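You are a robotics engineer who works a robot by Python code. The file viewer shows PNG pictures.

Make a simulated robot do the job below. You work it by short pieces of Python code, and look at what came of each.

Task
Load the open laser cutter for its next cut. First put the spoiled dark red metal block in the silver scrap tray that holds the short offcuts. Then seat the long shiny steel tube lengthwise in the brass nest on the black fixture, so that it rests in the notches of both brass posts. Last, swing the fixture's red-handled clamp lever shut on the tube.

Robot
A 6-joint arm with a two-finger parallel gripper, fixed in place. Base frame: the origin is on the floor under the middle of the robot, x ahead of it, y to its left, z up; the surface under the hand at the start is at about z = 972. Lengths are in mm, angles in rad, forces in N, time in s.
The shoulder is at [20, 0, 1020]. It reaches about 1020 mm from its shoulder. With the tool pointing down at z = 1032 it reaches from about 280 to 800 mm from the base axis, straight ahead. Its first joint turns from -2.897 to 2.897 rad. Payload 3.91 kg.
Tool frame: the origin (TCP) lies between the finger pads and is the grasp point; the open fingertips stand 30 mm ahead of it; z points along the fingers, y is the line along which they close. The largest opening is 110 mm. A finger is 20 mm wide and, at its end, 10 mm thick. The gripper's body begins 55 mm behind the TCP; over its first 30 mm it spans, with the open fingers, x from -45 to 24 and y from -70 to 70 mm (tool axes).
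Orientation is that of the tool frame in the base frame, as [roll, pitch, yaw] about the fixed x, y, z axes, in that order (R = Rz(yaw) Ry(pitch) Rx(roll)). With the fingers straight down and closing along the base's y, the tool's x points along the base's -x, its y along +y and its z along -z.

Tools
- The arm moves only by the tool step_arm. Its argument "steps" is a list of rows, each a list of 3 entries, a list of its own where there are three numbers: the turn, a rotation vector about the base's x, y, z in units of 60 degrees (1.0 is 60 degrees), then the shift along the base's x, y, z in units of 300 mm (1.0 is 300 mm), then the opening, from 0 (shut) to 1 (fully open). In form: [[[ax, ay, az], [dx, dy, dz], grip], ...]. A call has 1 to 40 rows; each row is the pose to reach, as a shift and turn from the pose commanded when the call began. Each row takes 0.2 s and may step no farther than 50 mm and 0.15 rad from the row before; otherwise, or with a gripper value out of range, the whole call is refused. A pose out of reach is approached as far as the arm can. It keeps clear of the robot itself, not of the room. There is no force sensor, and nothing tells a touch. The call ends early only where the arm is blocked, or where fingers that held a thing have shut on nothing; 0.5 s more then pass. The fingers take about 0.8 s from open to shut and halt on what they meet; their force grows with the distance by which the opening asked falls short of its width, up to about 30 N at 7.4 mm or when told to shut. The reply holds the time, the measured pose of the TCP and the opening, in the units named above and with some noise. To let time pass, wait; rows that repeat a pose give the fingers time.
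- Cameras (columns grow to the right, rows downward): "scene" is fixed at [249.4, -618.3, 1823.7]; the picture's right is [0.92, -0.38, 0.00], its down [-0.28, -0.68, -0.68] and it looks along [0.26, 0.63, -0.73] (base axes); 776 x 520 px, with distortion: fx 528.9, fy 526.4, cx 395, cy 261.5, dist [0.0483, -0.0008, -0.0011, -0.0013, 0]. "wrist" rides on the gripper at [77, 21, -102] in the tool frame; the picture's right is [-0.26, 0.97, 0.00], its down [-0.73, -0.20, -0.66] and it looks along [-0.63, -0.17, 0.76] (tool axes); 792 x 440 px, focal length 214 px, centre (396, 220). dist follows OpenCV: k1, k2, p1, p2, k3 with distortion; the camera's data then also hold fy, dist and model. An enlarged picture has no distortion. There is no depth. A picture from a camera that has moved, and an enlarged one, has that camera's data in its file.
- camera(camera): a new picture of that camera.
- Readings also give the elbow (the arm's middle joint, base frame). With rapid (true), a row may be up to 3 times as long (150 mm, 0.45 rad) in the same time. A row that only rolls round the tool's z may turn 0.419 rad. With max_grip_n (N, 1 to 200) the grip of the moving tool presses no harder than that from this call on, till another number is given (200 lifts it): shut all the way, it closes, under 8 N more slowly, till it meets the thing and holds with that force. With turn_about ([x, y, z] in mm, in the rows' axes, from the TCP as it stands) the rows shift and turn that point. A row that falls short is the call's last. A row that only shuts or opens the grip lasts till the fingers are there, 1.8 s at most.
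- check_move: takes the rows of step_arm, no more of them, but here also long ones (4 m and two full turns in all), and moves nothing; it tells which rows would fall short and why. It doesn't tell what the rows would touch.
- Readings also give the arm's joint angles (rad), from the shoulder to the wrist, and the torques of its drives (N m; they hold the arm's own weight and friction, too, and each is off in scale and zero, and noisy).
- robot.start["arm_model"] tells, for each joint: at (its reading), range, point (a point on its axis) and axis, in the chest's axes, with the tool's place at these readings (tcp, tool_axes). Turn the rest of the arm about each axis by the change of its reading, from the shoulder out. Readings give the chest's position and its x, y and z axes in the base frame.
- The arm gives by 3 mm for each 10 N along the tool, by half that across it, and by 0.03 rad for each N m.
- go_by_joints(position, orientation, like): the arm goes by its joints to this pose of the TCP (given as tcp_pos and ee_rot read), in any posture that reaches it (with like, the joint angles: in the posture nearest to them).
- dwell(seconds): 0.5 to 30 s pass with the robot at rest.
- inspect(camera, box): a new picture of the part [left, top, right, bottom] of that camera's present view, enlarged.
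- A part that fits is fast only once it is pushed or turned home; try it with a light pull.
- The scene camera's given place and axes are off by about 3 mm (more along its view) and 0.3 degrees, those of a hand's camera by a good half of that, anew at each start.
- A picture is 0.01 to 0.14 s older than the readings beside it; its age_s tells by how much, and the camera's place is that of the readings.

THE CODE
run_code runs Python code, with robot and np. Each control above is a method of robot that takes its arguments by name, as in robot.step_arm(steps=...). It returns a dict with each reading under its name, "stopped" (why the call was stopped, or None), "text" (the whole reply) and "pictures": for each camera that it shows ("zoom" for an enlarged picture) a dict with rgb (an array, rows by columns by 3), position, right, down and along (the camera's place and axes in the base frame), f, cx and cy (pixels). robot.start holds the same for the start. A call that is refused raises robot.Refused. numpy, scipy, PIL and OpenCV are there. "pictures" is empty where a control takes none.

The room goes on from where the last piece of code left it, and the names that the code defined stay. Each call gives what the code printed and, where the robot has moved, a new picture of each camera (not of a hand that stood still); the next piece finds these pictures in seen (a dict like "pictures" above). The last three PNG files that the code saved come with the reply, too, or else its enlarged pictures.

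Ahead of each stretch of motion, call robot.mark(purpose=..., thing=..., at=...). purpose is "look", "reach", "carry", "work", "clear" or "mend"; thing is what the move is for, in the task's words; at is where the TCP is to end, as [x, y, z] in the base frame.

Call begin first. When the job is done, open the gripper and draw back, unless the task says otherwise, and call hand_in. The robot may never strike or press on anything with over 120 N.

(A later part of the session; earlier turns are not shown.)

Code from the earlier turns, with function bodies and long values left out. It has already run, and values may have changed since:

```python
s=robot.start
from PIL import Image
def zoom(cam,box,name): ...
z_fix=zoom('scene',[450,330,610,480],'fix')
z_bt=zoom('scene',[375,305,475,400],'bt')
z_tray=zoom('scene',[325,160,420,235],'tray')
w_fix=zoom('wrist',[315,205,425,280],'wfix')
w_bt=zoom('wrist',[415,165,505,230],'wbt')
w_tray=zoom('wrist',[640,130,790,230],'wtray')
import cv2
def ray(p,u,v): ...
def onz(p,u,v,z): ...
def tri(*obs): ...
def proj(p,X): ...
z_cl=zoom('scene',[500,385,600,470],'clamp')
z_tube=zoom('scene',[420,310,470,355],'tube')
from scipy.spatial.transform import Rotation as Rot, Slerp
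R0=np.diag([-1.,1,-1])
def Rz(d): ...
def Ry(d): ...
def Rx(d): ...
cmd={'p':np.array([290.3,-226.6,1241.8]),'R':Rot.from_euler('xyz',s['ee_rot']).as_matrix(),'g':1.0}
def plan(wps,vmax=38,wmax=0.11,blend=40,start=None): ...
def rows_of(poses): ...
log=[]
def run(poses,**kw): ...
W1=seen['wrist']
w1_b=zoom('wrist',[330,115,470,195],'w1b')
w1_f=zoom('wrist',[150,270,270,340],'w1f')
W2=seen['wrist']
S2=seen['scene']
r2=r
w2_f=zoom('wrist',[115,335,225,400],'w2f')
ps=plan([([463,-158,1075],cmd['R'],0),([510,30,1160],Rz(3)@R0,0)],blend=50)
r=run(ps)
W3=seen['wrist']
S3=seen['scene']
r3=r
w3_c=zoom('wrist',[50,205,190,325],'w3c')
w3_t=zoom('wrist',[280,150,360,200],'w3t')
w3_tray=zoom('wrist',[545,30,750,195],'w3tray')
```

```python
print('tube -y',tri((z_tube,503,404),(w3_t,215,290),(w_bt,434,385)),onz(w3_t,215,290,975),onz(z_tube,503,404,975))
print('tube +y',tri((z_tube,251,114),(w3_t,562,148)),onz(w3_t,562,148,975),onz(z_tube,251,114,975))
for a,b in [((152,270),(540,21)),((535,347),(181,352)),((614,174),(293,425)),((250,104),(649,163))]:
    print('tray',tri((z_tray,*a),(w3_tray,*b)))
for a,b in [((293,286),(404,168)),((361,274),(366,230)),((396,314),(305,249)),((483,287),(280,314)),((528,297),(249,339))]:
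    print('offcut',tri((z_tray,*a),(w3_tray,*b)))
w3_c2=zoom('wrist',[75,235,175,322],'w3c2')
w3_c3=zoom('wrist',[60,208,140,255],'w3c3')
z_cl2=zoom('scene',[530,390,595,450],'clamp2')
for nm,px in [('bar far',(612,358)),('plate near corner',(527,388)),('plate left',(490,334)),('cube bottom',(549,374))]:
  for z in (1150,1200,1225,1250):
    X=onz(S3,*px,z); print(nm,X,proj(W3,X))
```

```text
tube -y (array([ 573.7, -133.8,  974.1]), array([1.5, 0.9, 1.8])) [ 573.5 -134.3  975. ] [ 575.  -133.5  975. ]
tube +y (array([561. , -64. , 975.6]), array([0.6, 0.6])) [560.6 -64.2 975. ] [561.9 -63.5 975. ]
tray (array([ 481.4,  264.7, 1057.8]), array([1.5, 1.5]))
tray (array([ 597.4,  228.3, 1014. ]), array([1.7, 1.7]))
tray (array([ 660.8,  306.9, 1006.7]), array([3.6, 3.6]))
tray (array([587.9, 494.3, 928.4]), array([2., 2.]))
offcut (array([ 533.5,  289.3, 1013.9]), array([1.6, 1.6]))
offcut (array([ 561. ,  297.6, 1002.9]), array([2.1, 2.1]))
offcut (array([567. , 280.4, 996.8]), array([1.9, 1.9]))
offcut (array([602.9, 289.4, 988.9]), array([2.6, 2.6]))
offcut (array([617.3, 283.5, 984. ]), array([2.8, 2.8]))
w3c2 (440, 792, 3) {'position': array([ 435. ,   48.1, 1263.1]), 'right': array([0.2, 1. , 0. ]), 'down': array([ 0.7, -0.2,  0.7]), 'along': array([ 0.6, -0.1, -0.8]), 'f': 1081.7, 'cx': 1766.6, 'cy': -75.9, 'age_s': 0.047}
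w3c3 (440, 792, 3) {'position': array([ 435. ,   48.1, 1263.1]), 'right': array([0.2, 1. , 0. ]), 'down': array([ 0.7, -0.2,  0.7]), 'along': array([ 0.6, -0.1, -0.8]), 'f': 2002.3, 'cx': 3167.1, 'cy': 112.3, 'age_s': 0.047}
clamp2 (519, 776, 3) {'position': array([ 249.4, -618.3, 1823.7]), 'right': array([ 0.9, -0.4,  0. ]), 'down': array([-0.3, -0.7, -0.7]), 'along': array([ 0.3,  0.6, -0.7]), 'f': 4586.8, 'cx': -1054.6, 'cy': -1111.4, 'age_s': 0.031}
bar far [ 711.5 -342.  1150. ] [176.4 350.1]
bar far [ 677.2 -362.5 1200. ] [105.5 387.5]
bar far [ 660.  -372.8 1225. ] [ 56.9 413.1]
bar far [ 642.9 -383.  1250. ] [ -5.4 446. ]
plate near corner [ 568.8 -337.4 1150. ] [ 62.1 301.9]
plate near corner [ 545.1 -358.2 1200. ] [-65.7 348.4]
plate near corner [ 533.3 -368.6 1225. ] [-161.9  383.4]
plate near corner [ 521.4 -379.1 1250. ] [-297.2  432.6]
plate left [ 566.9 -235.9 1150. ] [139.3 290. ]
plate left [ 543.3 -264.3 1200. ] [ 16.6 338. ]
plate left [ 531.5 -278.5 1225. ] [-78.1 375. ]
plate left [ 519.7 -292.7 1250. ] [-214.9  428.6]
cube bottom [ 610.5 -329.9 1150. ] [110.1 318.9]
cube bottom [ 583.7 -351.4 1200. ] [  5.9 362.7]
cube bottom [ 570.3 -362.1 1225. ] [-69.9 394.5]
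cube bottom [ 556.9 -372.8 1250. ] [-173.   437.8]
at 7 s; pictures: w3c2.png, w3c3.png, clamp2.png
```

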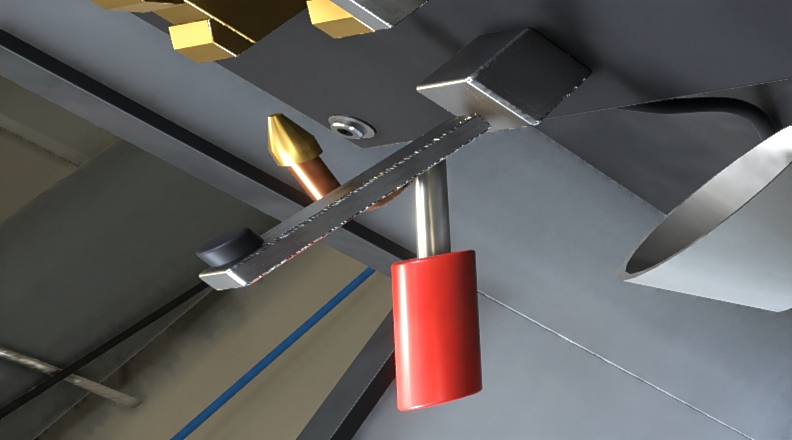

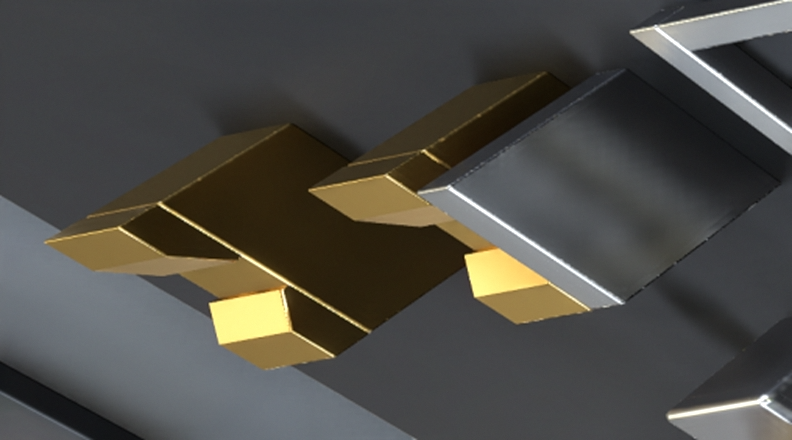

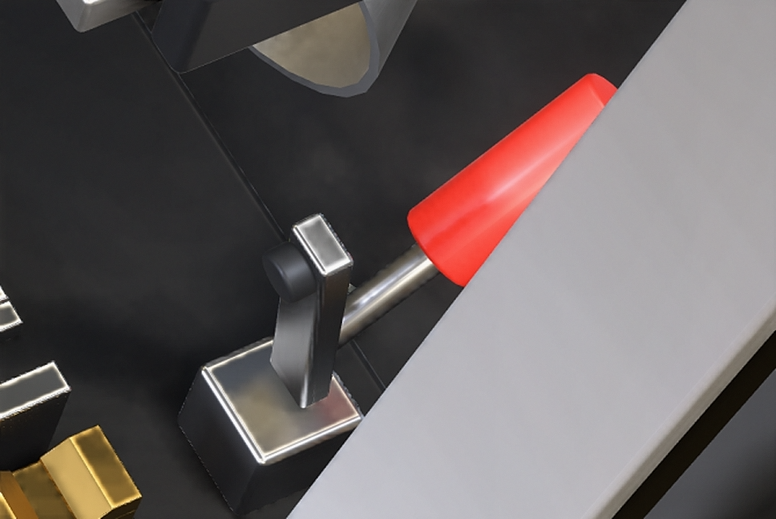

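```python
print([onz(w3_tray,*b,1000) for b in [(540,21),(181,352),(293,425),(649,163)]])
print([onz(w3_tray,*b,977) for b in [(404,168),(366,230),(305,249),(280,314),(249,339)]])
for a,b in [((628,66),(540,21)),((200,336),(181,352)),((312,400),(293,425)),((730,162),(649,163))]:
    print('tray',tri((w_tray,*a),(w3_tray,*b)))
print('base top -x+y',tri((z_cl2,202,368),(w3_c2,470,78)))
print('base top -x-y',tri((z_cl2,262,464),(w3_c2,417,89)))
print('base bot -x+y',tri((z_cl2,179,419),(w3_c2,529,27)))
print('arm tip -x+y',tri((z_cl2,293,224),(w3_c2,229,268)))
print('arm tip +x+y',tri((z_cl2,320,213),(w3_c2,248,286)))
print('arm tip +x-y',tri((z_cl2,352,264),(w3_c2,217,290)))
print('arm tip -x-y',tri((z_cl2,325,276),(w3_c2,199,274)))
print('pad',tri((z_cl2,277,277),(w3_c2,223,240)))
print('handle base',tri((z_cl2,440,248),(w3_c2,434,257)))
print('handle top',tri((z_cl2,618,112),(w3_c2,440,400)))
print('stop top -x+y',tri((z_cl,145,321),(w3_c3,450,186)),'stop top +x+y',tri((z_cl,228,286),(w3_c3,625,303)))
print('stop top -x-y',tri((z_cl,156,341),(w3_c3,418,192)),tri((w_fix,355,315),(w3_c3,418,192)))
print('post1 -x-y',tri((z_cl,188,424),(w3_c3,309,190)),tri((w3_c3,309,190),(w_fix,301,314),(w1_f,430,277),(w2_f,408,290)))
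print('post1 -x+y',tri((z_cl,160,374),(w3_c3,387,175)),tri((w3_c3,387,175),(w_fix,337,309),(w2_f,496,278)))
print('post1 +x-y',tri((z_cl,291,380),(w3_c3,517,323)))
print('post2 -x-y',tri((w3_c3,45,241),(w_fix,180,337),(w1_f,205,318),(w2_f,126,322)))
print('post2 -x+y',tri((w3_c3,120,227),(w_fix,215,331),(w1_f,268,306),(w2_f,204,312)))
print('post2 +x+y',tri((w3_c3,335,356),(w1_f,403,373),(w2_f,411,361)),onz(w3_c3,335,356,1057.5))
print('post2 +x-y',tri((w3_c3,267,370),(w1_f,343,383),(w2_f,336,371)),onz(w3_c3,267,370,1057.5))
```

```text
[array([ 495.9,  323.9, 1000. ]), array([ 604.7,  236.8, 1000. ]), array([ 663.3,  308.7, 1000. ]), array([ 555.7,  396.8, 1000. ])]
[array([546.2, 323.8, 977. ]), array([571.3, 320.1, 977. ]), array([574.7, 295.9, 977. ]), array([607.4, 297. , 977. ]), array([619. , 286.4, 977. ])]
tray (array([ 495.2,  322.6, 1002. ]), array([0.6, 0.6]))
tray (array([ 603.7,  237.1, 1000.4]), array([0.9, 0.9]))
tray (array([ 660.4,  306.4, 1002.8]), array([0.7, 0.7]))
tray (array([ 555.6,  396.5, 1000.3]), array([0.1, 0.1]))
base top -x+y (array([ 591.5, -370.3, 1054.9]), array([0.7, 0.7]))
base top -x-y (array([ 591.6, -389.2, 1055.2]), array([0.4, 0.4]))
base bot -x+y (array([ 591.3, -370.4, 1034.7]), array([0.8, 0.8]))
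arm tip -x+y (array([ 591.4, -374.7, 1116.5]), array([1.2, 1.2]))
arm tip +x+y (array([ 596.8, -375. , 1117.7]), array([0.5, 0.5]))
arm tip +x-y (array([ 596.5, -384.7, 1117.7]), array([0.5, 0.5]))
arm tip -x-y (array([ 591.4, -384.5, 1116.6]), array([0.8, 0.8]))
pad (array([ 587.1, -379.4, 1110.2]), array([0.7, 0.7]))
handle base (array([ 624. , -379.8, 1092.6]), array([0.9, 0.9]))
handle top (array([ 651.9, -379.9, 1120.7]), array([0.6, 0.6]))
stop top -x+y (array([ 542.5, -360.7, 1059.5]), array([0.5, 0.5])) stop top +x+y (array([ 566.4, -360.7, 1059.5]), array([0.4, 0.4]))
stop top -x-y (array([ 542.4, -366.1, 1059.5]), array([0.4, 0.4])) (array([ 540.8, -364.1, 1059.1]), array([1.4, 1.4]))
post1 -x-y (array([ 540.1, -386.2, 1056.8]), array([0.2, 0.2])) (array([ 537.8, -384.1, 1057.2]), array([1.7, 1.6, 0.4, 1.1]))
post1 -x+y (array([ 540.3, -372.8, 1056.6]), array([0.3, 0.3])) (array([ 538.1, -370.3, 1057.2]), array([1.4, 1.4, 0.9]))
post1 +x-y (array([ 568.5, -386.5, 1056.9]), array([0.7, 0.7]))
post2 -x-y (array([ 537.6, -431.8, 1057.5]), array([1.7, 1.2, 0.5, 1. ]))
post2 -x+y (array([ 537.7, -417.9, 1057.4]), array([1.7, 1.1, 0.6, 1.1]))
post2 +x+y (array([ 567.7, -422.2, 1056.4]), array([0.5, 0.7, 0.9])) [ 567.3 -419.3 1057.5]
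post2 +x-y (array([ 567.9, -436.5, 1056.5]), array([0.8, 0.8, 1.1])) [ 567.6 -433.  1057.5]
at 7 s; pictures: none, as the robot has not moved
```

```python
robot.mark(purpose='carry',thing='spoiled dark red metal block',at=[609,321,1008])
ps=plan([([606,312,1110],Rz(50.6)@R0,0),([608.6,321.4,1050],Rz(50.6)@R0,0)],blend=50)
print(len(ps)); print(robot.check_move(steps=rows_of(ps))['text'])
r=run(ps)
```

```text
12
every row is in reach
time_s: 10.0
tcp_pos: [608.0, 321.3, 1051.8]
ee_rot: [3.134, 0.002, -2.253]
opening: 24.0
joint angles: [-0.497, 0.792, 0.0, 0.902, 0.005, 1.45, -0.391]
joint torques: [-0.42, -25.69, 0.22, -10.13, 0.21, 0.29, -0.06]
elbow: [264.3, 130.5, 1336.9]
joints allow a turn about the tool's z of: [3.316, -2.618]
chest position: [-0.3, -0.2, 1019.1]
chest axes: [[1.0, 0.0, -0.0001], [0.0, 1.0, -0.0001], [0.0001, 0.0001, 1.0]]
stopped None cmd [ 608.6  321.4 1050. ]
at 10 s; pictures: scene, wrist
```

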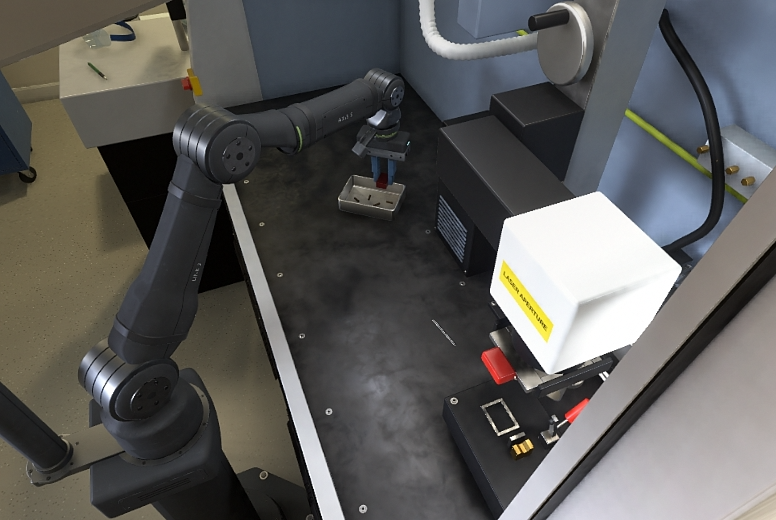

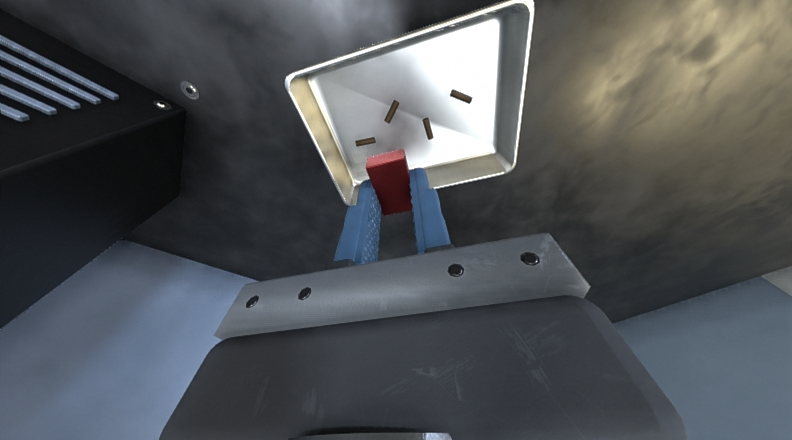

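```python
W4=seen['wrist'];S4=seen['scene'];r4=r
w4=zoom('wrist',[310,70,520,210],'w4')
def pose(r): return np.array(r['tcp_pos']),Rot.from_euler('xyz',r['ee_rot']).as_matrix()
def draw(p,polys,name):
    im=p['rgb'].copy()
    for P,c in polys:
        q=np.array([proj(p,X) for X in P]).round().astype(np.int32)
        cv2.polylines(im,[q],True,c,1,cv2.LINE_AA)
    Image.fromarray(im).save(name+'.png')
t,R=pose(r)
def foot(x0,x1,y0,y1,z): return [np.r_[(t+R@np.array([x,y,0]))[:2],z] for x,y in [(x0,y0),(x1,y0),(x1,y1),(x0,y1)]]
draw(w4,[(foot(-19,21.5,-12,12,974),(255,0,0)),(foot(-10,10,-27,27,977),(0,0,255)),(foot(-19,21.5,-12,12,1001),(0,255,0))],'w4o')
s4=zoom('scene',[335,135,425,225],'s4')
```

```text
w4 (440, 792, 3) {'position': array([ 545. ,  275.6, 1154.4]), 'right': array([-0.6,  0.8,  0. ]), 'down': array([0.6, 0.4, 0.7]), 'along': array([ 0.5,  0.4, -0.8]), 'f': 672.2, 'cx': 336.3, 'cy': 471.4, 'age_s': 0.024}
s4 (519, 776, 3) {'position': array([ 249.4, -618.3, 1823.7]), 'right': array([ 0.9, -0.4,  0. ]), 'down': array([-0.3, -0.7, -0.7]), 'along': array([ 0.3,  0.6, -0.7]), 'f': 3052.4, 'cx': 474.1, 'cy': 730.7, 'age_s': 0.041}
at 10 s; pictures: w4.png, w4o.png, s4.png
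```

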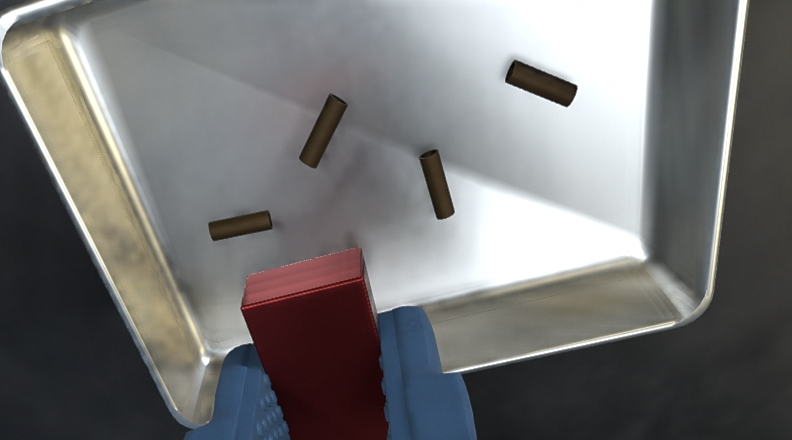

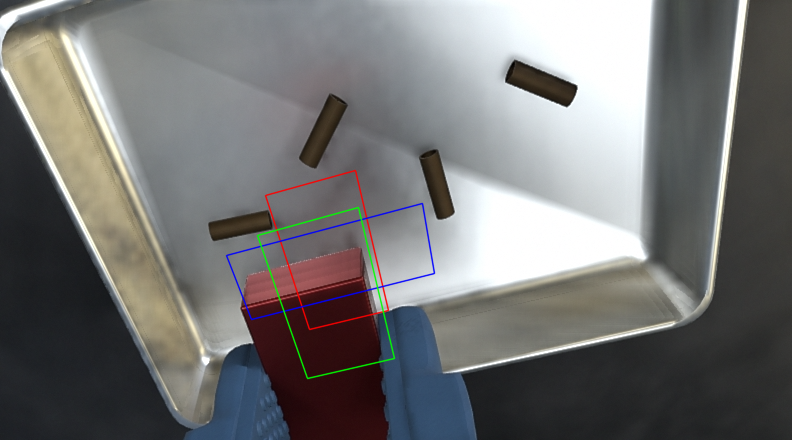

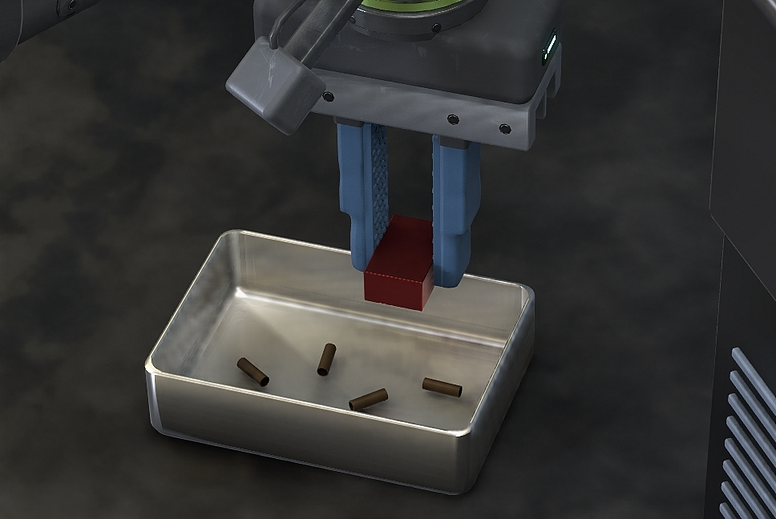

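```python
u=np.array([.772,-.635,0]);v=np.array([.635,.772,0])
tgt=np.array([608.3,321.3,1007.2])-2*u-1.5*v
robot.mark(purpose='carry',thing='spoiled dark red metal block',at=list(tgt))
ps=plan([(tgt,cmd['R'],0)],vmax=18)
r=run(ps)
robot.mark(purpose='clear',thing='spoiled dark red metal block',at=[603,316,1075])
r=run([(tgt,cmd['R'],0.30)])
```

```text
time_s: 11.4
tcp_pos: [606.5, 320.4, 1011.7]
ee_rot: [3.137, -0.003, -2.256]
opening: 24.0
joint angles: [-0.499, 0.817, 0.0, 0.965, 0.002, 1.365, -0.387]
joint torques: [0.19, -19.61, 0.15, -5.99, 0.07, -0.03, -0.11]
elbow: [272.4, 138.7, 1328.0]
joints allow a turn about the tool's z of: [3.316, -2.618]
chest position: [-0.6, -0.4, 1019.1]
chest axes: [[1.0, 0.0, 0.0002], [0.0, 1.0, 0.0001], [-0.0002, -0.0001, 1.0]]
stopped None cmd [ 605.8  321.4 1007.2]
time_s: 12.2
tcp_pos: [607.8, 320.8, 1006.8]
ee_rot: [3.139, -0.004, -2.256]
opening: 32.9
joint angles: [-0.499, 0.82, 0.0, 0.972, 0.0, 1.356, -0.387]
joint torques: [0.27, -25.8, 0.15, -9.21, 0.25, 0.11, -0.13]
elbow: [269.9, 139.4, 1330.0]
joints allow a turn about the tool's z of: [3.316, -2.618]
chest position: [-0.4, -0.3, 1019.1]
chest axes: [[1.0, 0.0, 0.0], [0.0, 1.0, 0.0], [0.0, 0.0, 1.0]]
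stopped None cmd [ 605.8  321.4 1007.2]
at 12 s; pictures: scene, wrist
```

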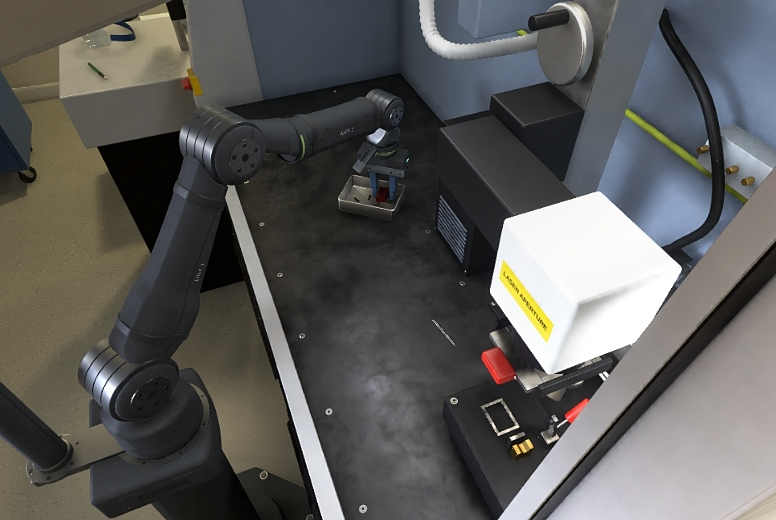

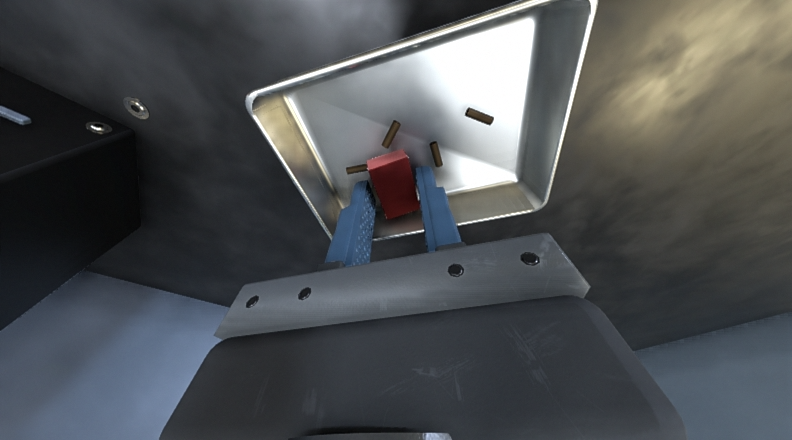

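```python
W5=seen['wrist'];r5=r
w5=zoom('wrist',[320,110,500,240],'w5')
s5=zoom('scene',[335,160,415,225],'s5')
```

```text
w5 (440, 792, 3) {'position': array([ 543.9,  274.8, 1109.7]), 'right': array([-0.6,  0.8,  0. ]), 'down': array([0.6, 0.4, 0.7]), 'along': array([ 0.5,  0.4, -0.8]), 'f': 723.9, 'cx': 348.6, 'cy': 372.3, 'age_s': 0.036}
s5 (519, 776, 3) {'position': array([ 249.4, -618.3, 1823.7]), 'right': array([ 0.9, -0.4,  0. ]), 'down': array([-0.3, -0.7, -0.7]), 'along': array([ 0.3,  0.6, -0.7]), 'f': 4219.2, 'cx': 547.1, 'cy': 811.5, 'age_s': 0.02}
at 12 s; pictures: w5.png, s5.png
```

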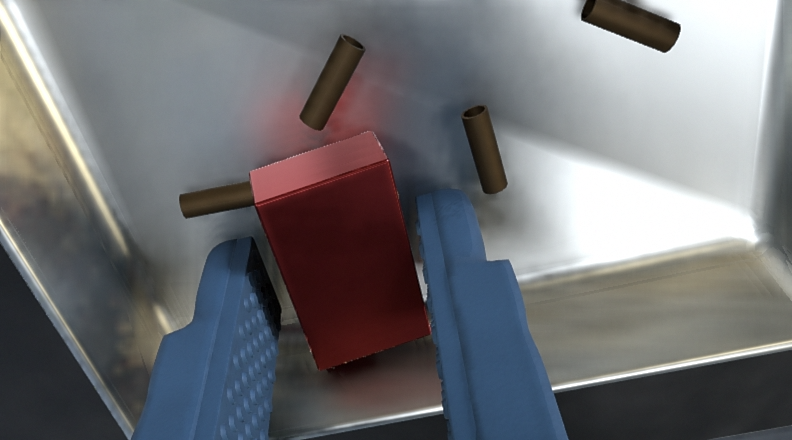

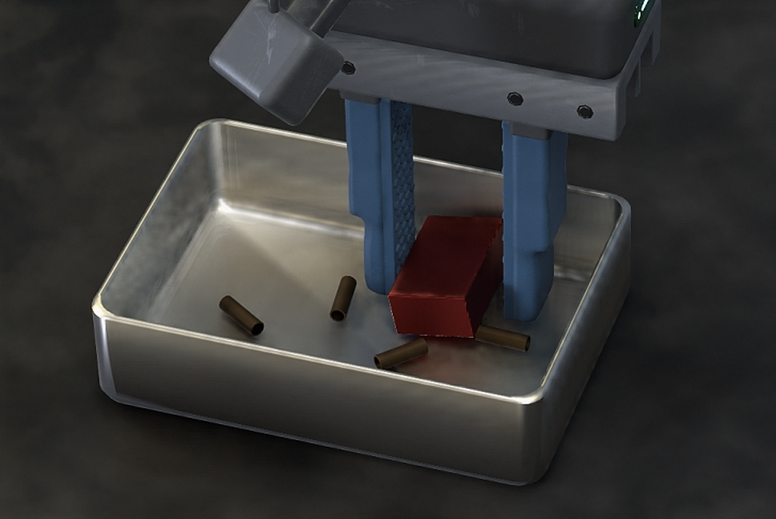

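```python
Rt=Rz(-79.7)@R0
ps=plan([([605.5,320.5,1095],Rz(48)@R0,0.30),([545,130,1110],Rz(-15)@R0,0.30),([567.3,-99,1080],Rt,0.27),([567.3,-99,1028],Rt,0.27)],blend=45,wmax=0.125)
# keep the first rise pure
ps=[(p,(cmd['R'] if (p[1]>300 and p[2]<1050) else R),g) for p,R,g in ps]
print(len(ps)); print(robot.check_move(steps=rows_of(ps))['text'])
for p,R,g in ps: print(p,np.degrees(Rot.from_matrix(R@R0.T).as_rotvec()))
robot.mark(purpose='reach',thing='long shiny steel tube',at=[567.3,-99,1003])
r=run(ps)
```

```text
23
every row is in reach
[ 605.8  321.3 1019.4] [-0.   0.  50.6]
[ 605.7  321.  1045.2] [-0.   0.  50.6]
[ 603.2  313.3 1080.5] [-0.  0. 46.]
[ 596.9  293.3 1095.2] [-0.   0.  39.1]
[ 590.2  272.5 1098.8] [-0.   0.  32.1]
[ 583.6  251.4 1100.4] [-0.  -0.  25.2]
[ 576.9  230.4 1102.1] [ 0.  -0.  18.2]
[ 570.2  209.4 1103.7] [ 0.  -0.  11.3]
[ 563.5  188.4 1105.4] [ 0.  -0.   4.3]
[ 557.   167.3 1107. ] [ 0.  -0.  -2.6]
[ 551.8  145.7 1107.8] [ 0.  -0.  -9.6]
[ 548.9  123.2 1107.5] [  0.   -0.  -16.5]
[ 548.4   99.8 1105.8] [  0.   -0.  -23.5]
[ 550.3   75.3 1102.8] [  0.   -0.  -30.4]
[ 552.7   50.7 1099.6] [  0.   -0.  -37.4]
[ 555.1   26.1 1096.4] [  0.   -0.  -44.3]
[ 557.5    1.5 1093.2] [  0.   -0.  -51.3]
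[ 559.9  -23.1 1089.9] [  0.   -0.  -58.2]
[ 562.3  -47.7 1086.7] [  0.   -0.  -65.2]
[ 564.7  -72.3 1082.1] [ -0.   -0.  -72.1]
[ 567.   -96.3 1065.6] [ -0.   -0.  -78.9]
[ 567.3  -99.  1040.2] [ -0.   -0.  -79.7]
[ 567.3  -99.  1028. ] [ -0.   -0.  -79.7]
time_s: 17.2
tcp_pos: [569.7, -99.6, 1029.7]
ee_rot: [3.138, 0.002, 1.752]
opening: 29.5
joint angles: [0.178, 0.539, 0.0, 1.372, -0.002, 1.227, 1.211]
joint torques: [0.18, -19.73, 0.2, -9.21, 0.12, 0.1, -0.14]
elbow: [207.6, -32.8, 1396.8]
joints allow a turn about the tool's z of: [1.745, -4.189]
chest position: [-0.5, -0.3, 1019.1]
chest axes: [[1.0, 0.0, 0.0001], [0.0, 1.0, 0.0], [-0.0001, 0.0, 1.0]]
stopped None cmd [ 567.3  -99.  1028. ]
at 17 s; pictures: scene, wrist
```

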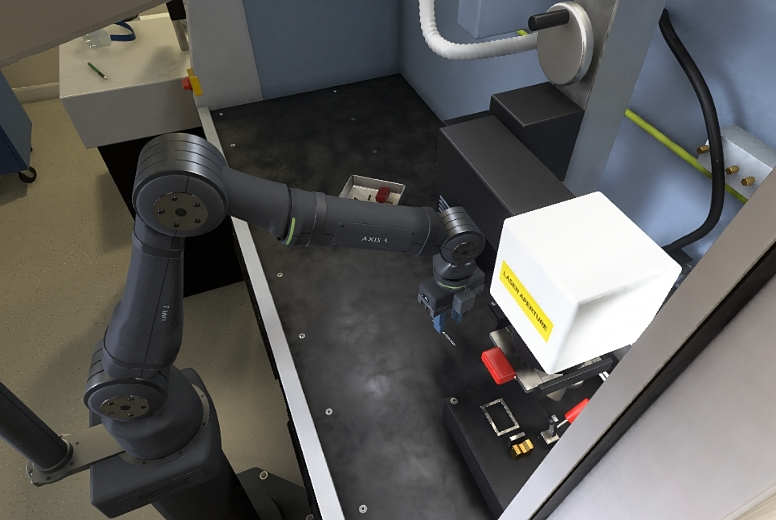

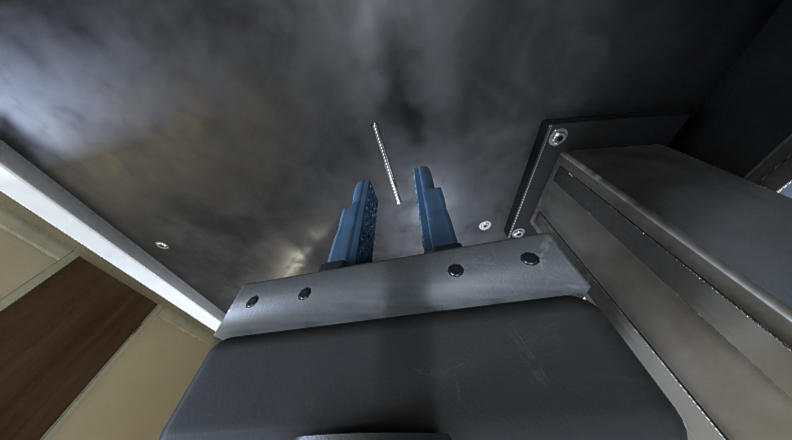

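```python
W6=seen['wrist'];S6=seen['scene'];r6=r
def zoom2(cam,box,name):
    rr=robot.inspect(camera=cam,box=box); p=rr['pictures']['zoom']
    Image.fromarray(p['rgb']).save(name+'.png'); p['rd']={k:v for k,v in rr.items() if k!='pictures'}
    return p
w6=zoom2('wrist',[335,112,455,215],'w6')
s6=zoom2('scene',[410,285,480,352],'s6')
s6t=zoom2('scene',[335,160,415,225],'s6t')
np.set_printoptions(precision=4,suppress=True)
print(w6['rd']); 
for i in range(4):
    rr=robot.camera(camera='wrist');p=rr['pictures']['wrist'];print(rr.get('tcp_pos'),rr.get('ee_rot'),p['position'],p['along'],p['right'])
np.set_printoptions(precision=1,suppress=True)
```

```text
{'stopped': None, 'text': '4.27 times; it has an f, cx and cy of its own', '4.27 times; it has an f, cx and cy of its own': ''}
None None [ 575.   -18.7 1130.4] [-0.0491 -0.6544 -0.7546] [ 0.9968 -0.0792  0.0038]
None None [ 575.   -18.7 1130.4] [-0.0491 -0.6544 -0.7546] [ 0.9968 -0.0792  0.0038]
None None [ 575.   -18.7 1130.4] [-0.0491 -0.6544 -0.7546] [ 0.9968 -0.0792  0.0038]
None None [ 575.   -18.7 1130.4] [-0.0491 -0.6544 -0.7546] [ 0.9968 -0.0792  0.0038]
at 17 s; pictures: w6.png, s6.png, s6t.png
```

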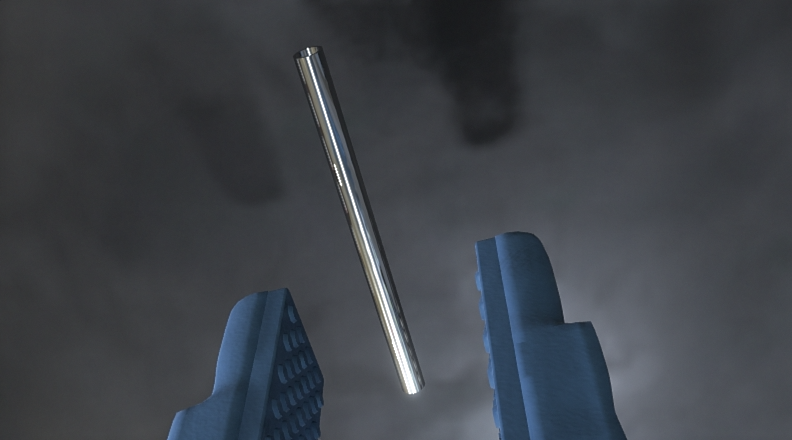

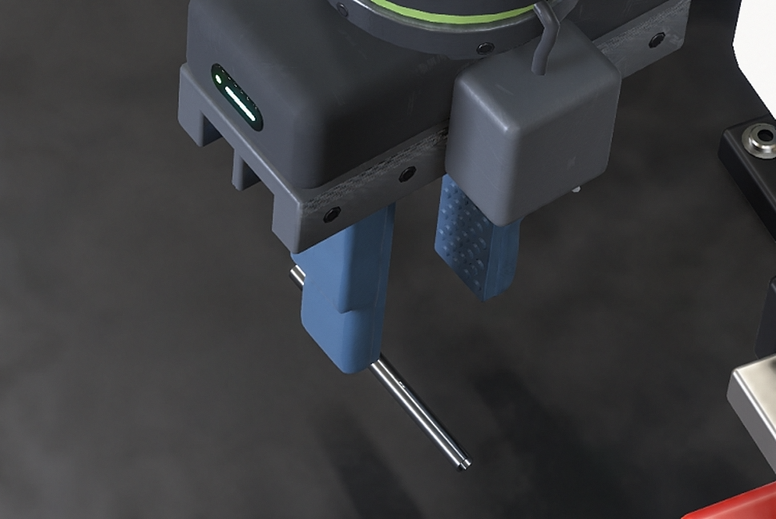

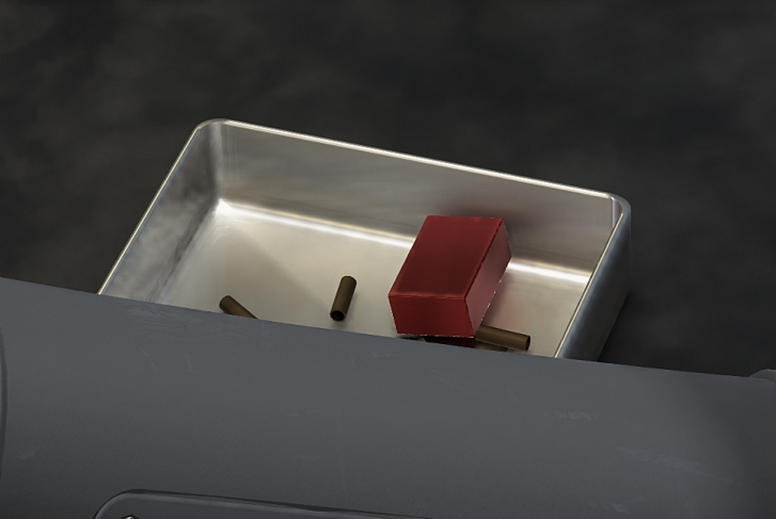

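```python
from scipy.optimize import least_squares
OBS={}
def add(n,*o): OBS.setdefault(n,[]).extend(o)
for i,(a,b,c) in enumerate([((220,372),(352,86),(411,89)),((247,433),(266,101),(252,133)),((360,395),(277,215),(327,359)),((332,335),(360,202),(468,325))]):
    add('blk%d'%i,(z_bt,*a),(w_bt,*b),(w1_b,*c))
add('blkb1',(z_bt,247,457),(w_bt,258,78),(w1_b,257,100)); add('blkb0',(w_bt,345,62),(w1_b,409,58))
add('tube-y',(z_tube,503,404),(w3_t,215,290),(w_bt,434,385),(w6,414,387))
add('tube+y',(z_tube,251,114),(w3_t,562,148),(w6,308,52))
add('p1-x-y',(z_cl,188,424),(w3_c3,309,190),(w_fix,301,314),(w1_f,430,277),(w2_f,408,290))
add('p1-x+y',(z_cl,160,374),(w3_c3,387,175),(w_fix,337,309),(w2_f,496,278))
add('p1+x-y',(z_cl,291,380),(w3_c3,517,323))
add('p1b-x-y',(w_fix,310,267),(w1_f,512,151),(z_cl,175,461),(w2_f,543,85))
add('p1b-x+y',(w_fix,344,261),(w1_f,574,139),(w2_f,620,74),(w3_c3,547,71))
add('p2-x-y',(w3_c3,45,241),(w_fix,180,337),(w1_f,205,318),(w2_f,126,322))
add('p2-x+y',(w3_c3,120,227),(w_fix,215,331),(w1_f,268,306),(w2_f,204,312))
add('p2b-x+y',(w3_c3,290,123),(w_fix,226,283),(w1_f,357,182),(w2_f,349,114))
add('p2+x+y',(w3_c3,335,356),(w1_f,403,373),(w2_f,411,361))
add('p2+x-y',(w3_c3,267,370),(w1_f,343,383),(w2_f,336,371))
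add('stop-x+y',(z_cl,145,321),(w3_c3,450,186),(w_fix,369,312))
add('stop+x+y',(z_cl,228,286),(w3_c3,625,303))
add('stop-x-y',(z_cl,156,341),(w3_c3,418,192),(w_fix,355,315))
for i,(a,b,c) in enumerate([((278,367),(409,247),(415,23)),((352,335),(442,313),(516,97)),((293,237),(577,289),(627,77))]):
    add('frame%d'%i,(z_fix,*a),(w_fix,*b),(w3_c,*c))
add('screwfix',(z_fix,126,245),(w_fix,600,137),(W3,153,177),(W1,302,251))
add('cb-x+y',(z_cl2,202,368),(w3_c2,470,78)); add('cb-x-y',(z_cl2,262,464),(w3_c2,417,89))
add('at-x+y',(z_cl2,293,224),(w3_c2,229,268));add('at+x+y',(z_cl2,320,213),(w3_c2,248,286));add('at+x-y',(z_cl2,352,264),(w3_c2,217,290));add('at-x-y',(z_cl2,325,276),(w3_c2,199,274))
add('hb',(z_cl2,440,248),(w3_c2,434,257));add('ht',(z_cl2,618,112),(w3_c2,440,400))
add('off1',(z_tray,293,286),(w3_tray,404,168),(w4,511,71)); add('off2',(z_tray,361,274),(w3_tray,366,230),(w4,429,155),(w5,475,112)); add('off3',(z_tray,396,314),(w3_tray,305,249),(w4,339,100),(w5,353,43))
TIPS=[(w6,29.6,(288,288),(476,242)),(w1_b,55,(136,376),(572,271))]
t6,R6=pose(r6)
def camM(p): return np.array([p['right'],p['down'],p['along']]).T
Ct=R6.T@(W6['position']-t6); CR=R6.T@camM(W6); print('cam in tool',Ct)
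def isscene(p): return abs(p['position'][2]-1823.7)<1
def key(p): return tuple(np.round(p['position'],1))
def orth(M): U,_,V=np.linalg.svd(M); return U@V
CAL={}
def corr(p,cal=None):
    cal=cal or CAL
    M=orth(camM(p)); pos=np.array(p['position'],float)
    e=cal['s'] if isscene(p) else cal['w']
    pos2=pos+M@e[:3]; M2=M@Rot.from_rotvec(e[3:]).as_matrix()
    if not isscene(p) and key(p) in cal['v']:
        d=cal['v'][key(p)]; tc=pos-M@CR.T@Ct; Q=Rot.from_rotvec(d[3:]).as_matrix()
        pos2=tc+d[:3]+Q@(pos2-tc); M2=Q@M2
    q=dict(p); q.update(position=pos2,right=M2[:,0],down=M2[:,1],along=M2[:,2]); return q
def toolcam(p,cal=None):
    cal=cal or CAL; e=cal['w']; M=orth(CR); M2=M@Rot.from_rotvec(e[3:]).as_matrix()
    q=dict(p); q.update(position=Ct+M@e[:3],right=M2[:,0],down=M2[:,1],along=M2[:,2]); return q
def BA(show=True):
    names=list(OBS); keys=sorted({key(o[0]) for n in names for o in OBS[n] if not isscene(o[0])})
    X0=np.array([tri(*OBS[n])[0] for n in names]); nv=len(keys)
    pics={id(o[0]):o[0] for n in names for o in OBS[n]}
    def un(x): return {'w':x[:6]*[1,1,1,1e-3,1e-3,1e-3],'s':x[6:12]*[1,1,1,1e-3,1e-3,1e-3],'v':{k:x[15+6*i:21+6*i]*[1,1,1,1e-3,1e-3,1e-3] for i,k in enumerate(keys)}},x[15+6*nv:].reshape(-1,3)
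    def f(x):
        cal,X=un(x); res=[x[:3]/1.8,x[3:6]/3,x[6:9]/[3,3,6],x[9:12]/5.2,x[12:15]/[0.8,1,0.5],(x[15:15+6*nv].reshape(-1,6)/[.6,.6,.6,2,2,2]).ravel()]
        C={i:corr(p,cal) for i,p in pics.items()}
        for n,Xn in zip(names,X):
            for p,u,v in OBS[n]:
                sg=2.0 if p['f']>300 else 0.7
                if n in('hb','ht'): sg*=4
                res.append((proj(C[id(p)],Xn)-[u,v])/sg)
        for p,g,a,b in TIPS:
            q=toolcam(p,cal)
            for sgn,px in((-1,a),(1,b)): res.append((proj(q,[10+x[12],sgn*(g/2+x[13]),30+x[14]])-px)/2.5)
        return np.concatenate(res)
    o=least_squares(f,np.r_[np.zeros(15+6*nv),X0.ravel()],loss='soft_l1',max_nfev=25)
    cal,X=un(o.x); CAL.clear();CAL.update(cal); PT=dict(zip(names,X))
    print('cost',o.cost,len(o.fun),'w',o.x[:6],'s',o.x[6:12],'tip',o.x[12:15])
    for i,k in enumerate(keys): print(np.array(k),o.x[15+6*i:21+6*i])
    if show:
        for n in names: print(n,PT[n],np.array([np.linalg.norm(proj(corr(p),PT[n])-[u,v]) for p,u,v in OBS[n]]))
    return PT
PT=BA()
```

```text
cam in tool [  78.4   20.2 -100.8]
cost 16.98070035745485 283 w [ 1.1 -0.6 -1.8  0.8  1.   0.6] s [-1.7  0.4 12.7 -1.8 -1.   1.5] tip [0.5 0.8 0. ]
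[ 212.9 -204.4 1344.3] [ 0.1 -0.2  0.5 -1.  -1.4 -0.6]
[ 383.5 -140.6 1162.5] [ 0.1 -0.2  0.  -0.   0.2  0.8]
[ 385.2 -141.3 1108.1] [ 0.2  0.1 -0.6  0.9  0.4  0.8]
[ 435.    48.1 1263.1] [-1.3  0.1 -0.   0.7  0.7 -0.9]
[ 543.9  274.8 1109.7] [ 0.   0.3  0.   0.1  0.  -0.1]
[ 545.   275.6 1154.4] [ 0.3 -0.5 -0.1 -0.3 -0.3  0.2]
[ 575.   -18.7 1130.4] [-0.1  0.3  0.1 -0.   0.  -0.1]
blk0 [ 439.3 -150.3  986.8] [0.5 1.1 0.4]
blk1 [ 438.3 -174.6  987. ] [0.9 1.8 0.5]
blk2 [ 477.7 -176.1  987.4] [0.4 1.1 0.5]
blk3 [ 478.8 -151.7  987.3] [0.9 1.2 0.5]
blkb1 [ 438.3 -174.9  972.8] [0.4 0.6 0.3]
blkb0 [ 438.8 -150.1  974.3] [0. 0.]
tube-y [ 570.7 -132.2  975.2] [0.2 1.3 1.  1.8]
tube+y [558.1 -62.8 974.6] [0.3 1.4 1.5]
p1-x-y [ 536.2 -382.  1057.9] [1.4 0.8 1.4 0.9 1. ]
p1-x+y [ 536.5 -368.6 1057.7] [1.2 0.4 0.3 0.8]
p1+x-y [ 564.2 -382.3 1057.8] [1.  0.6]
p1b-x-y [ 536.5 -382.1 1035. ] [0.8 0.3 1.  0.2]
p1b-x+y [ 536.3 -368.5 1035.1] [0.5 0.8 0.4 0. ]
p2-x-y [ 536.2 -430.1 1057.9] [0.4 0.4 0.5 0.3]
p2-x+y [ 536.3 -416.4 1057.8] [0.5 1.  0.2 0.9]
p2b-x+y [ 536.2 -416.6 1035.2] [0.9 0.6 0.2 0.8]
p2+x+y [ 564.2 -416.9 1057.7] [1.  0.6 1.3]
p2+x-y [ 564.5 -430.9 1057.7] [1.7 1.1 0.9]
stop-x+y [ 538.5 -356.9 1060.4] [0.8 0.2 1.3]
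stop+x+y [ 562.3 -356.9 1060.4] [0.6 0.3]
stop-x-y [ 538.5 -362.2 1060.5] [0.4 0.2 0.9]
frame0 [ 530.9 -340.9 1039.5] [0.9 0.7 0.3]
frame1 [ 569.6 -340.6 1039.3] [0.5 1.  0.6]
frame2 [ 569.6 -288.  1039.4] [1.  1.4 0.6]
screwfix [ 497.2 -261.3 1036.4] [0.7 1.6 0.3 0.7]
cb-x+y [ 587.1 -366.3 1055.8] [0.3 0.5]
cb-x-y [ 587.  -384.9 1056.1] [0.6 1. ]
at-x+y [ 587.1 -370.8 1117.3] [1.3 2.9]
at+x+y [ 592.2 -371.  1118.2] [0.6 1. ]
at+x-y [ 591.9 -380.5 1118.2] [0.8 1.3]
at-x-y [ 587.  -380.3 1117.2] [0.4 0.6]
hb [ 619.3 -375.6 1093.2] [0.3 0.4]
ht [ 646.6 -375.7 1120.9] [1.1 1.8]
off1 [544.2 327.5 976.7] [1.2 0.1 0.6]
off2 [569.2 324.4 976.3] [0.9 1.3 0.2 0.3]
off3 [572.3 298.5 977.6] [0.4 0.2 0.7 0.6]
at 17 s; pictures: none, as the robot has not moved
```

```python
cs=[]
for rr in [s]+log:
    if 'wrist' in rr['pictures']:
        t,R=pose(rr); p=rr['pictures']['wrist']; cs.append((R.T@(p['position']-t),R.T@camM(p)))
print(len(cs))
if len(cs)<3:
  cs=[]
  for rr,p in [(s,s['pictures']['wrist']),(log[0],W1),(r2,W2),(r3,W3),(r4,W4),(r5,W5),(r6,W6)]:
    t,R=pose(rr); cs.append((R.T@(p['position']-t),R.T@camM(p)))
print(np.array([c[0] for c in cs]))
Ct=np.clip(np.mean([c[0] for c in cs],0),[76.5,20.5,-102.5],[77.5,21.5,-101.5]); CR=orth(np.mean([c[1] for c in cs],0)); print(Ct); print(np.round(CR*1000))
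def camtcp(p):
    M=orth(camM(p)); R=M@CR.T; return p['position']-R@Ct,R
am=s['arm_model']
def FK(q,chest=np.array([-0.4,-0.3,1019.1])):
    T=np.eye(4); pts=[]
    for i in range(7):
        pts.append((T@np.r_[am['point'][i],1])[:3]+chest)
        a=np.array(am['axis'][i]); 
        if np.linalg.norm(a)<.5: continue
        Q=Rot.from_rotvec(a/np.linalg.norm(a)*(q[i]-am['at'][i])).as_matrix(); A=np.eye(4);A[:3,:3]=Q;A[:3,3]=np.array(am['point'][i])-Q@am['point'][i]; T=T@A
    return (T@np.r_[am['tcp'],1])[:3]+chest,T[:3,:3]@np.array(am['tool_axes']).T,pts
for rr,p in [(s,s['pictures']['wrist']),(log[0],W1),(r2,W2),(r3,W3),(r4,W4),(r5,W5),(r6,W6)]:
    print(np.array(rr['tcp_pos']),camtcp(p)[0],FK(rr['joint angles'])[0])
PT=BA()
t,R=camtcp(W6); print([R.T@(PT[n]-t) for n in('tube-y','tube+y')])
```

```text
1
[[  77.    21.7 -102.7]
 [  77.5   22.1 -100.8]
 [  77.9   20.7 -103.1]
 [  77.    22.6 -102.1]
 [  75.    20.9 -102.6]
 [  76.5   20.6 -102.5]
 [  78.4   20.2 -100.8]]
[  77.    21.2 -102.1]
[[-257. -730. -634.]
 [ 966. -195. -168.]
 [  -1. -656.  755.]]
[ 290.1 -226.6 1241.8] [ 290.  -225.9 1242.3] [ 290.5 -226.5 1241.6]
[ 459.5 -165.1 1061.1] [ 459.2 -164.4 1060. ] [ 459.9 -165.3 1059.2]
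[ 461.9 -164.6 1004.6] [ 461.2 -165.1 1005.8] [ 461.3 -164.9 1003.6]
[ 512.5   29.5 1160.6] [ 512.8   30.7 1160.9] [ 511.5   30.2 1159.8]
[ 608.   321.3 1051.8] [ 609.5  322.4 1052.1] [ 608.6  320.4 1051.5]
[ 607.8  320.8 1006.8] [ 608.4  320.8 1007. ] [ 607.   319.9 1005.5]
[ 569.7  -99.6 1029.7] [ 568.3  -98.4 1028.4] [ 568.5  -99.4 1028.2]
cost 17.219881463236746 283 w [-0.  -1.2 -1.   1.6  0.8  1.8] s [-2.1  1.2 12.9 -2.2 -0.5  3.9] tip [-0.6  0.8 -0. ]
[ 212.9 -204.4 1344.3] [ 0.2 -0.   0.4 -0.3 -1.3 -0.4]
[ 383.5 -140.6 1162.5] [-0.  -0.1 -0.   0.1  0.3  0.8]
[ 385.2 -141.3 1108.1] [ 0.2  0.2 -0.7  0.7  0.4  0.6]
[ 435.    48.1 1263.1] [-1.1  0.3 -0.   0.6  0.9 -1.5]
[ 543.9  274.8 1109.7] [-0.2  0.4  0.   0.1  0.1 -0.2]
[ 545.   275.6 1154.4] [ 0.1 -0.4 -0.1 -0.3 -0.1  0.2]
[ 575.   -18.7 1130.4] [ 0.3 -0.4  0.4 -0.4 -0.2 -0.1]
blk0 [ 438.5 -151.1  986.2] [0.6 1.2 0.4]
blk1 [ 437.6 -175.4  986.4] [1.  2.  0.6]
blk2 [ 476.9 -176.9  986.7] [0.5 1.1 0.4]
blk3 [ 477.9 -152.6  986.7] [0.7 1.1 0.5]
blkb1 [ 437.5 -175.6  972.3] [0.3 0.5 0.2]
blkb0 [ 438.1 -150.9  973.6] [0.1 0.1]
tube-y [ 570.  -133.   974.1] [0.3 1.3 1.1 2.4]
tube+y [557.5 -63.5 973.6] [0.2 0.7 0.6]
p1-x-y [ 535.2 -382.7 1056.6] [1.5 0.9 1.3 0.9 1.1]
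p1-x+y [ 535.5 -369.4 1056.4] [1.3 0.3 0.3 0.6]
p1+x-y [ 563.2 -383.1 1056.5] [1.  0.6]
p1b-x-y [ 535.5 -382.7 1033.7] [0.8 0.3 0.8 0.1]
p1b-x+y [ 535.4 -369.2 1033.8] [0.4 0.7 0.6 0.2]
p2-x-y [ 535.2 -430.7 1056.6] [0.2 0.5 0.5 0.3]
p2-x+y [ 535.2 -417.1 1056.5] [0.5 1.1 0.2 0.8]
p2b-x+y [ 535.2 -417.2 1033.9] [0.9 0.5 0.2 0.8]
p2+x+y [ 563.1 -417.6 1056.3] [1.  0.6 1.2]
p2+x-y [ 563.4 -431.6 1056.4] [1.6 1.  0.8]
stop-x+y [ 537.6 -357.6 1059.2] [0.7 0.2 1.2]
stop+x+y [ 561.3 -357.6 1059.1] [0.6 0.4]
stop-x-y [ 537.5 -362.9 1059.2] [0.3 0.2 0.8]
frame0 [ 530.  -341.6 1038.2] [0.8 0.6 0.2]
frame1 [ 568.7 -341.4 1038. ] [0.5 1.  0.6]
frame2 [ 568.8 -288.8 1038.1] [0.9 1.3 0.5]
screwfix [ 496.4 -262.  1035.3] [0.9 1.7 0.4 0.7]
cb-x+y [ 586.2 -367.1 1054.5] [0.3 0.5]
cb-x-y [ 586.1 -385.8 1054.7] [0.6 1. ]
at-x+y [ 586.2 -371.6 1116. ] [1.3 3.1]
at+x+y [ 591.3 -371.9 1116.8] [0.5 0.8]
at+x-y [ 591.  -381.3 1116.8] [0.7 1.1]
at-x-y [ 586.1 -381.1 1115.8] [0.5 0.7]
hb [ 618.3 -376.5 1091.8] [0.3 0.6]
ht [ 645.8 -376.7 1119.5] [0.9 1.6]
off1 [544.5 326.8 975.7] [1.1 0.3 0.3]
off2 [569.5 323.5 975.3] [1.1 1.  0.2 0.1]
off3 [572.6 297.7 976.6] [0.7 0.1 0.7 0.8]
[array([-34.3,  -4.6,  54.3]), array([36.3, -4.4, 54.7])]
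at 17 s; pictures: none, as the robot has not moved
```

```python
robot.mark(purpose='reach',thing='long shiny steel tube',at=[563.6,-98.3,1002.2])
ps=plan([([563.6,-98.3,1002.2],Rt,0.2)],vmax=14)
ps.append((ps[-1][0],Rt,0.0))
r=run(ps,max_grip_n=18)
```

```text
time_s: 19.2
tcp_pos: [563.1, -99.4, 1002.5]
ee_rot: [-3.139, 0.0, 1.753]
opening: 3.6
joint angles: [0.18, 0.559, 0.0, 1.417, 0.0, 1.168, 1.21]
joint torques: [-0.63, -19.72, 0.08, -8.62, 0.1, 0.2, -0.06]
elbow: [216.7, -36.5, 1393.2]
joints allow a turn about the tool's z of: [1.745, -4.189]
chest position: [-0.4, -0.3, 1019.1]
chest axes: [[1.0, 0.0, 0.0], [0.0, 1.0, 0.0], [0.0, 0.0, 1.0]]
stopped None cmd [ 563.6  -98.3 1002.2]
at 19 s; pictures: scene, wrist
```

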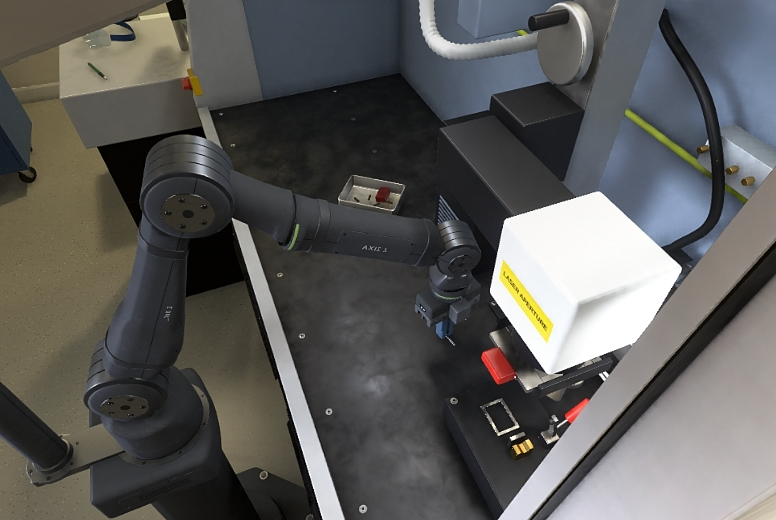

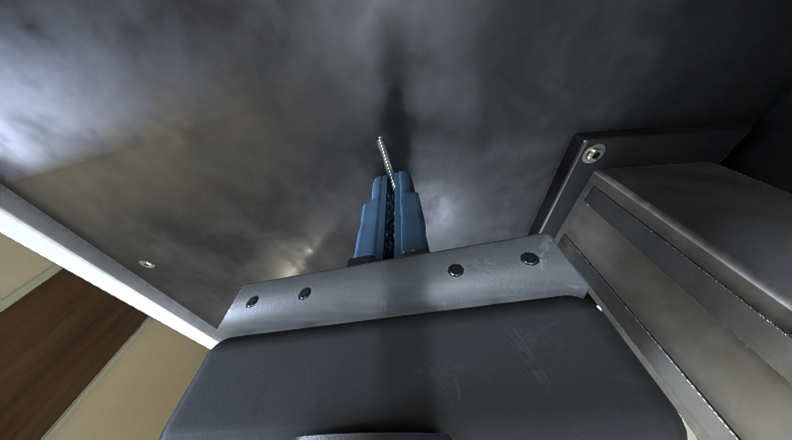

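```python
W7=seen['wrist'];S7=seen['scene'];r7=r
w7=zoom2('wrist',[345,128,440,208],'w7')
s7=zoom2('scene',[415,305,475,355],'s7')
W0=s['pictures']['wrist']
for nm,px in [('bed corner',(228,149)),('bed side edge',(285,220))]: print(nm,onz(W0,*px,972))
print(onz(W1,0,172,972),onz(W1,145,258,972),onz(W3,0,160,972))
print('sill',tri((W0,420,75),(W1,400,0))[0], [onz(S7,*p,z) for p in [(300,385),(343,518)] for z in(972,1000)])
for z in (1300,1400,1500,1600): print('post edge',onz(S7,497,519,z),onz(S7,776,165,z))
for y in (-400,-430,-460,-500):
    o,d=ray(w3_c2,276,115); print('nozzle',o+d*(y-o[1])/d[1])
def Rn(a): return Ry(-a)@Rz(-90)@R0
print(Rn(45).round(2))
ps=plan([([560,-99,1060],Rt,0),([440,-190,1105],Rn(45),0)],blend=30)
print(len(ps),robot.check_move(steps=rows_of(ps))['text'])
print(robot.check_move(steps=rows_of(ps+[(np.array([450,-400,1105]),Rn(45),0),(np.array([530,-402,1075]),Rn(45),0),(np.array([530,-402,1075]),Rn(65),0)]))['text'])
```

```text
bed corner [ 285.5 -535.2  972. ]
bed side edge [ 459.8 -535.7  972. ]
[ 365.8 -539.3  972. ] [ 503.1 -538.3  972. ] [ 449.6 -541.   972. ]
sill [ 331.2 -133.3  496.6] [array([ 279.1, -101.2,  972. ]), array([ 278.1, -118.2, 1000. ]), array([ 279. , -343.9,  972. ]), array([ 278., -353., 1000.])]
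post edge [ 398.6 -504.8 1300. ] [1076.2 -205.6 1300. ]
post edge [ 370.1 -526.5 1400. ] [ 918.3 -284.4 1400. ]
post edge [ 341.6 -548.2 1500. ] [ 760.4 -363.2 1500. ]
post edge [ 313.1 -569.8 1600. ] [ 602.6 -442.  1600. ]
nozzle [ 578.4 -400.  1073.1]
nozzle [ 588.  -430.  1060.4]
nozzle [ 597.6 -460.  1047.7]
nozzle [ 610.4 -500.  1030.7]
[[-0.   0.7  0.7]
 [ 1.   0.   0. ]
 [-0.   0.7 -0.7]]
11 every row is in reach
every row is in reach
at 19 s; pictures: scene, wrist, w7.png, s7.png
```

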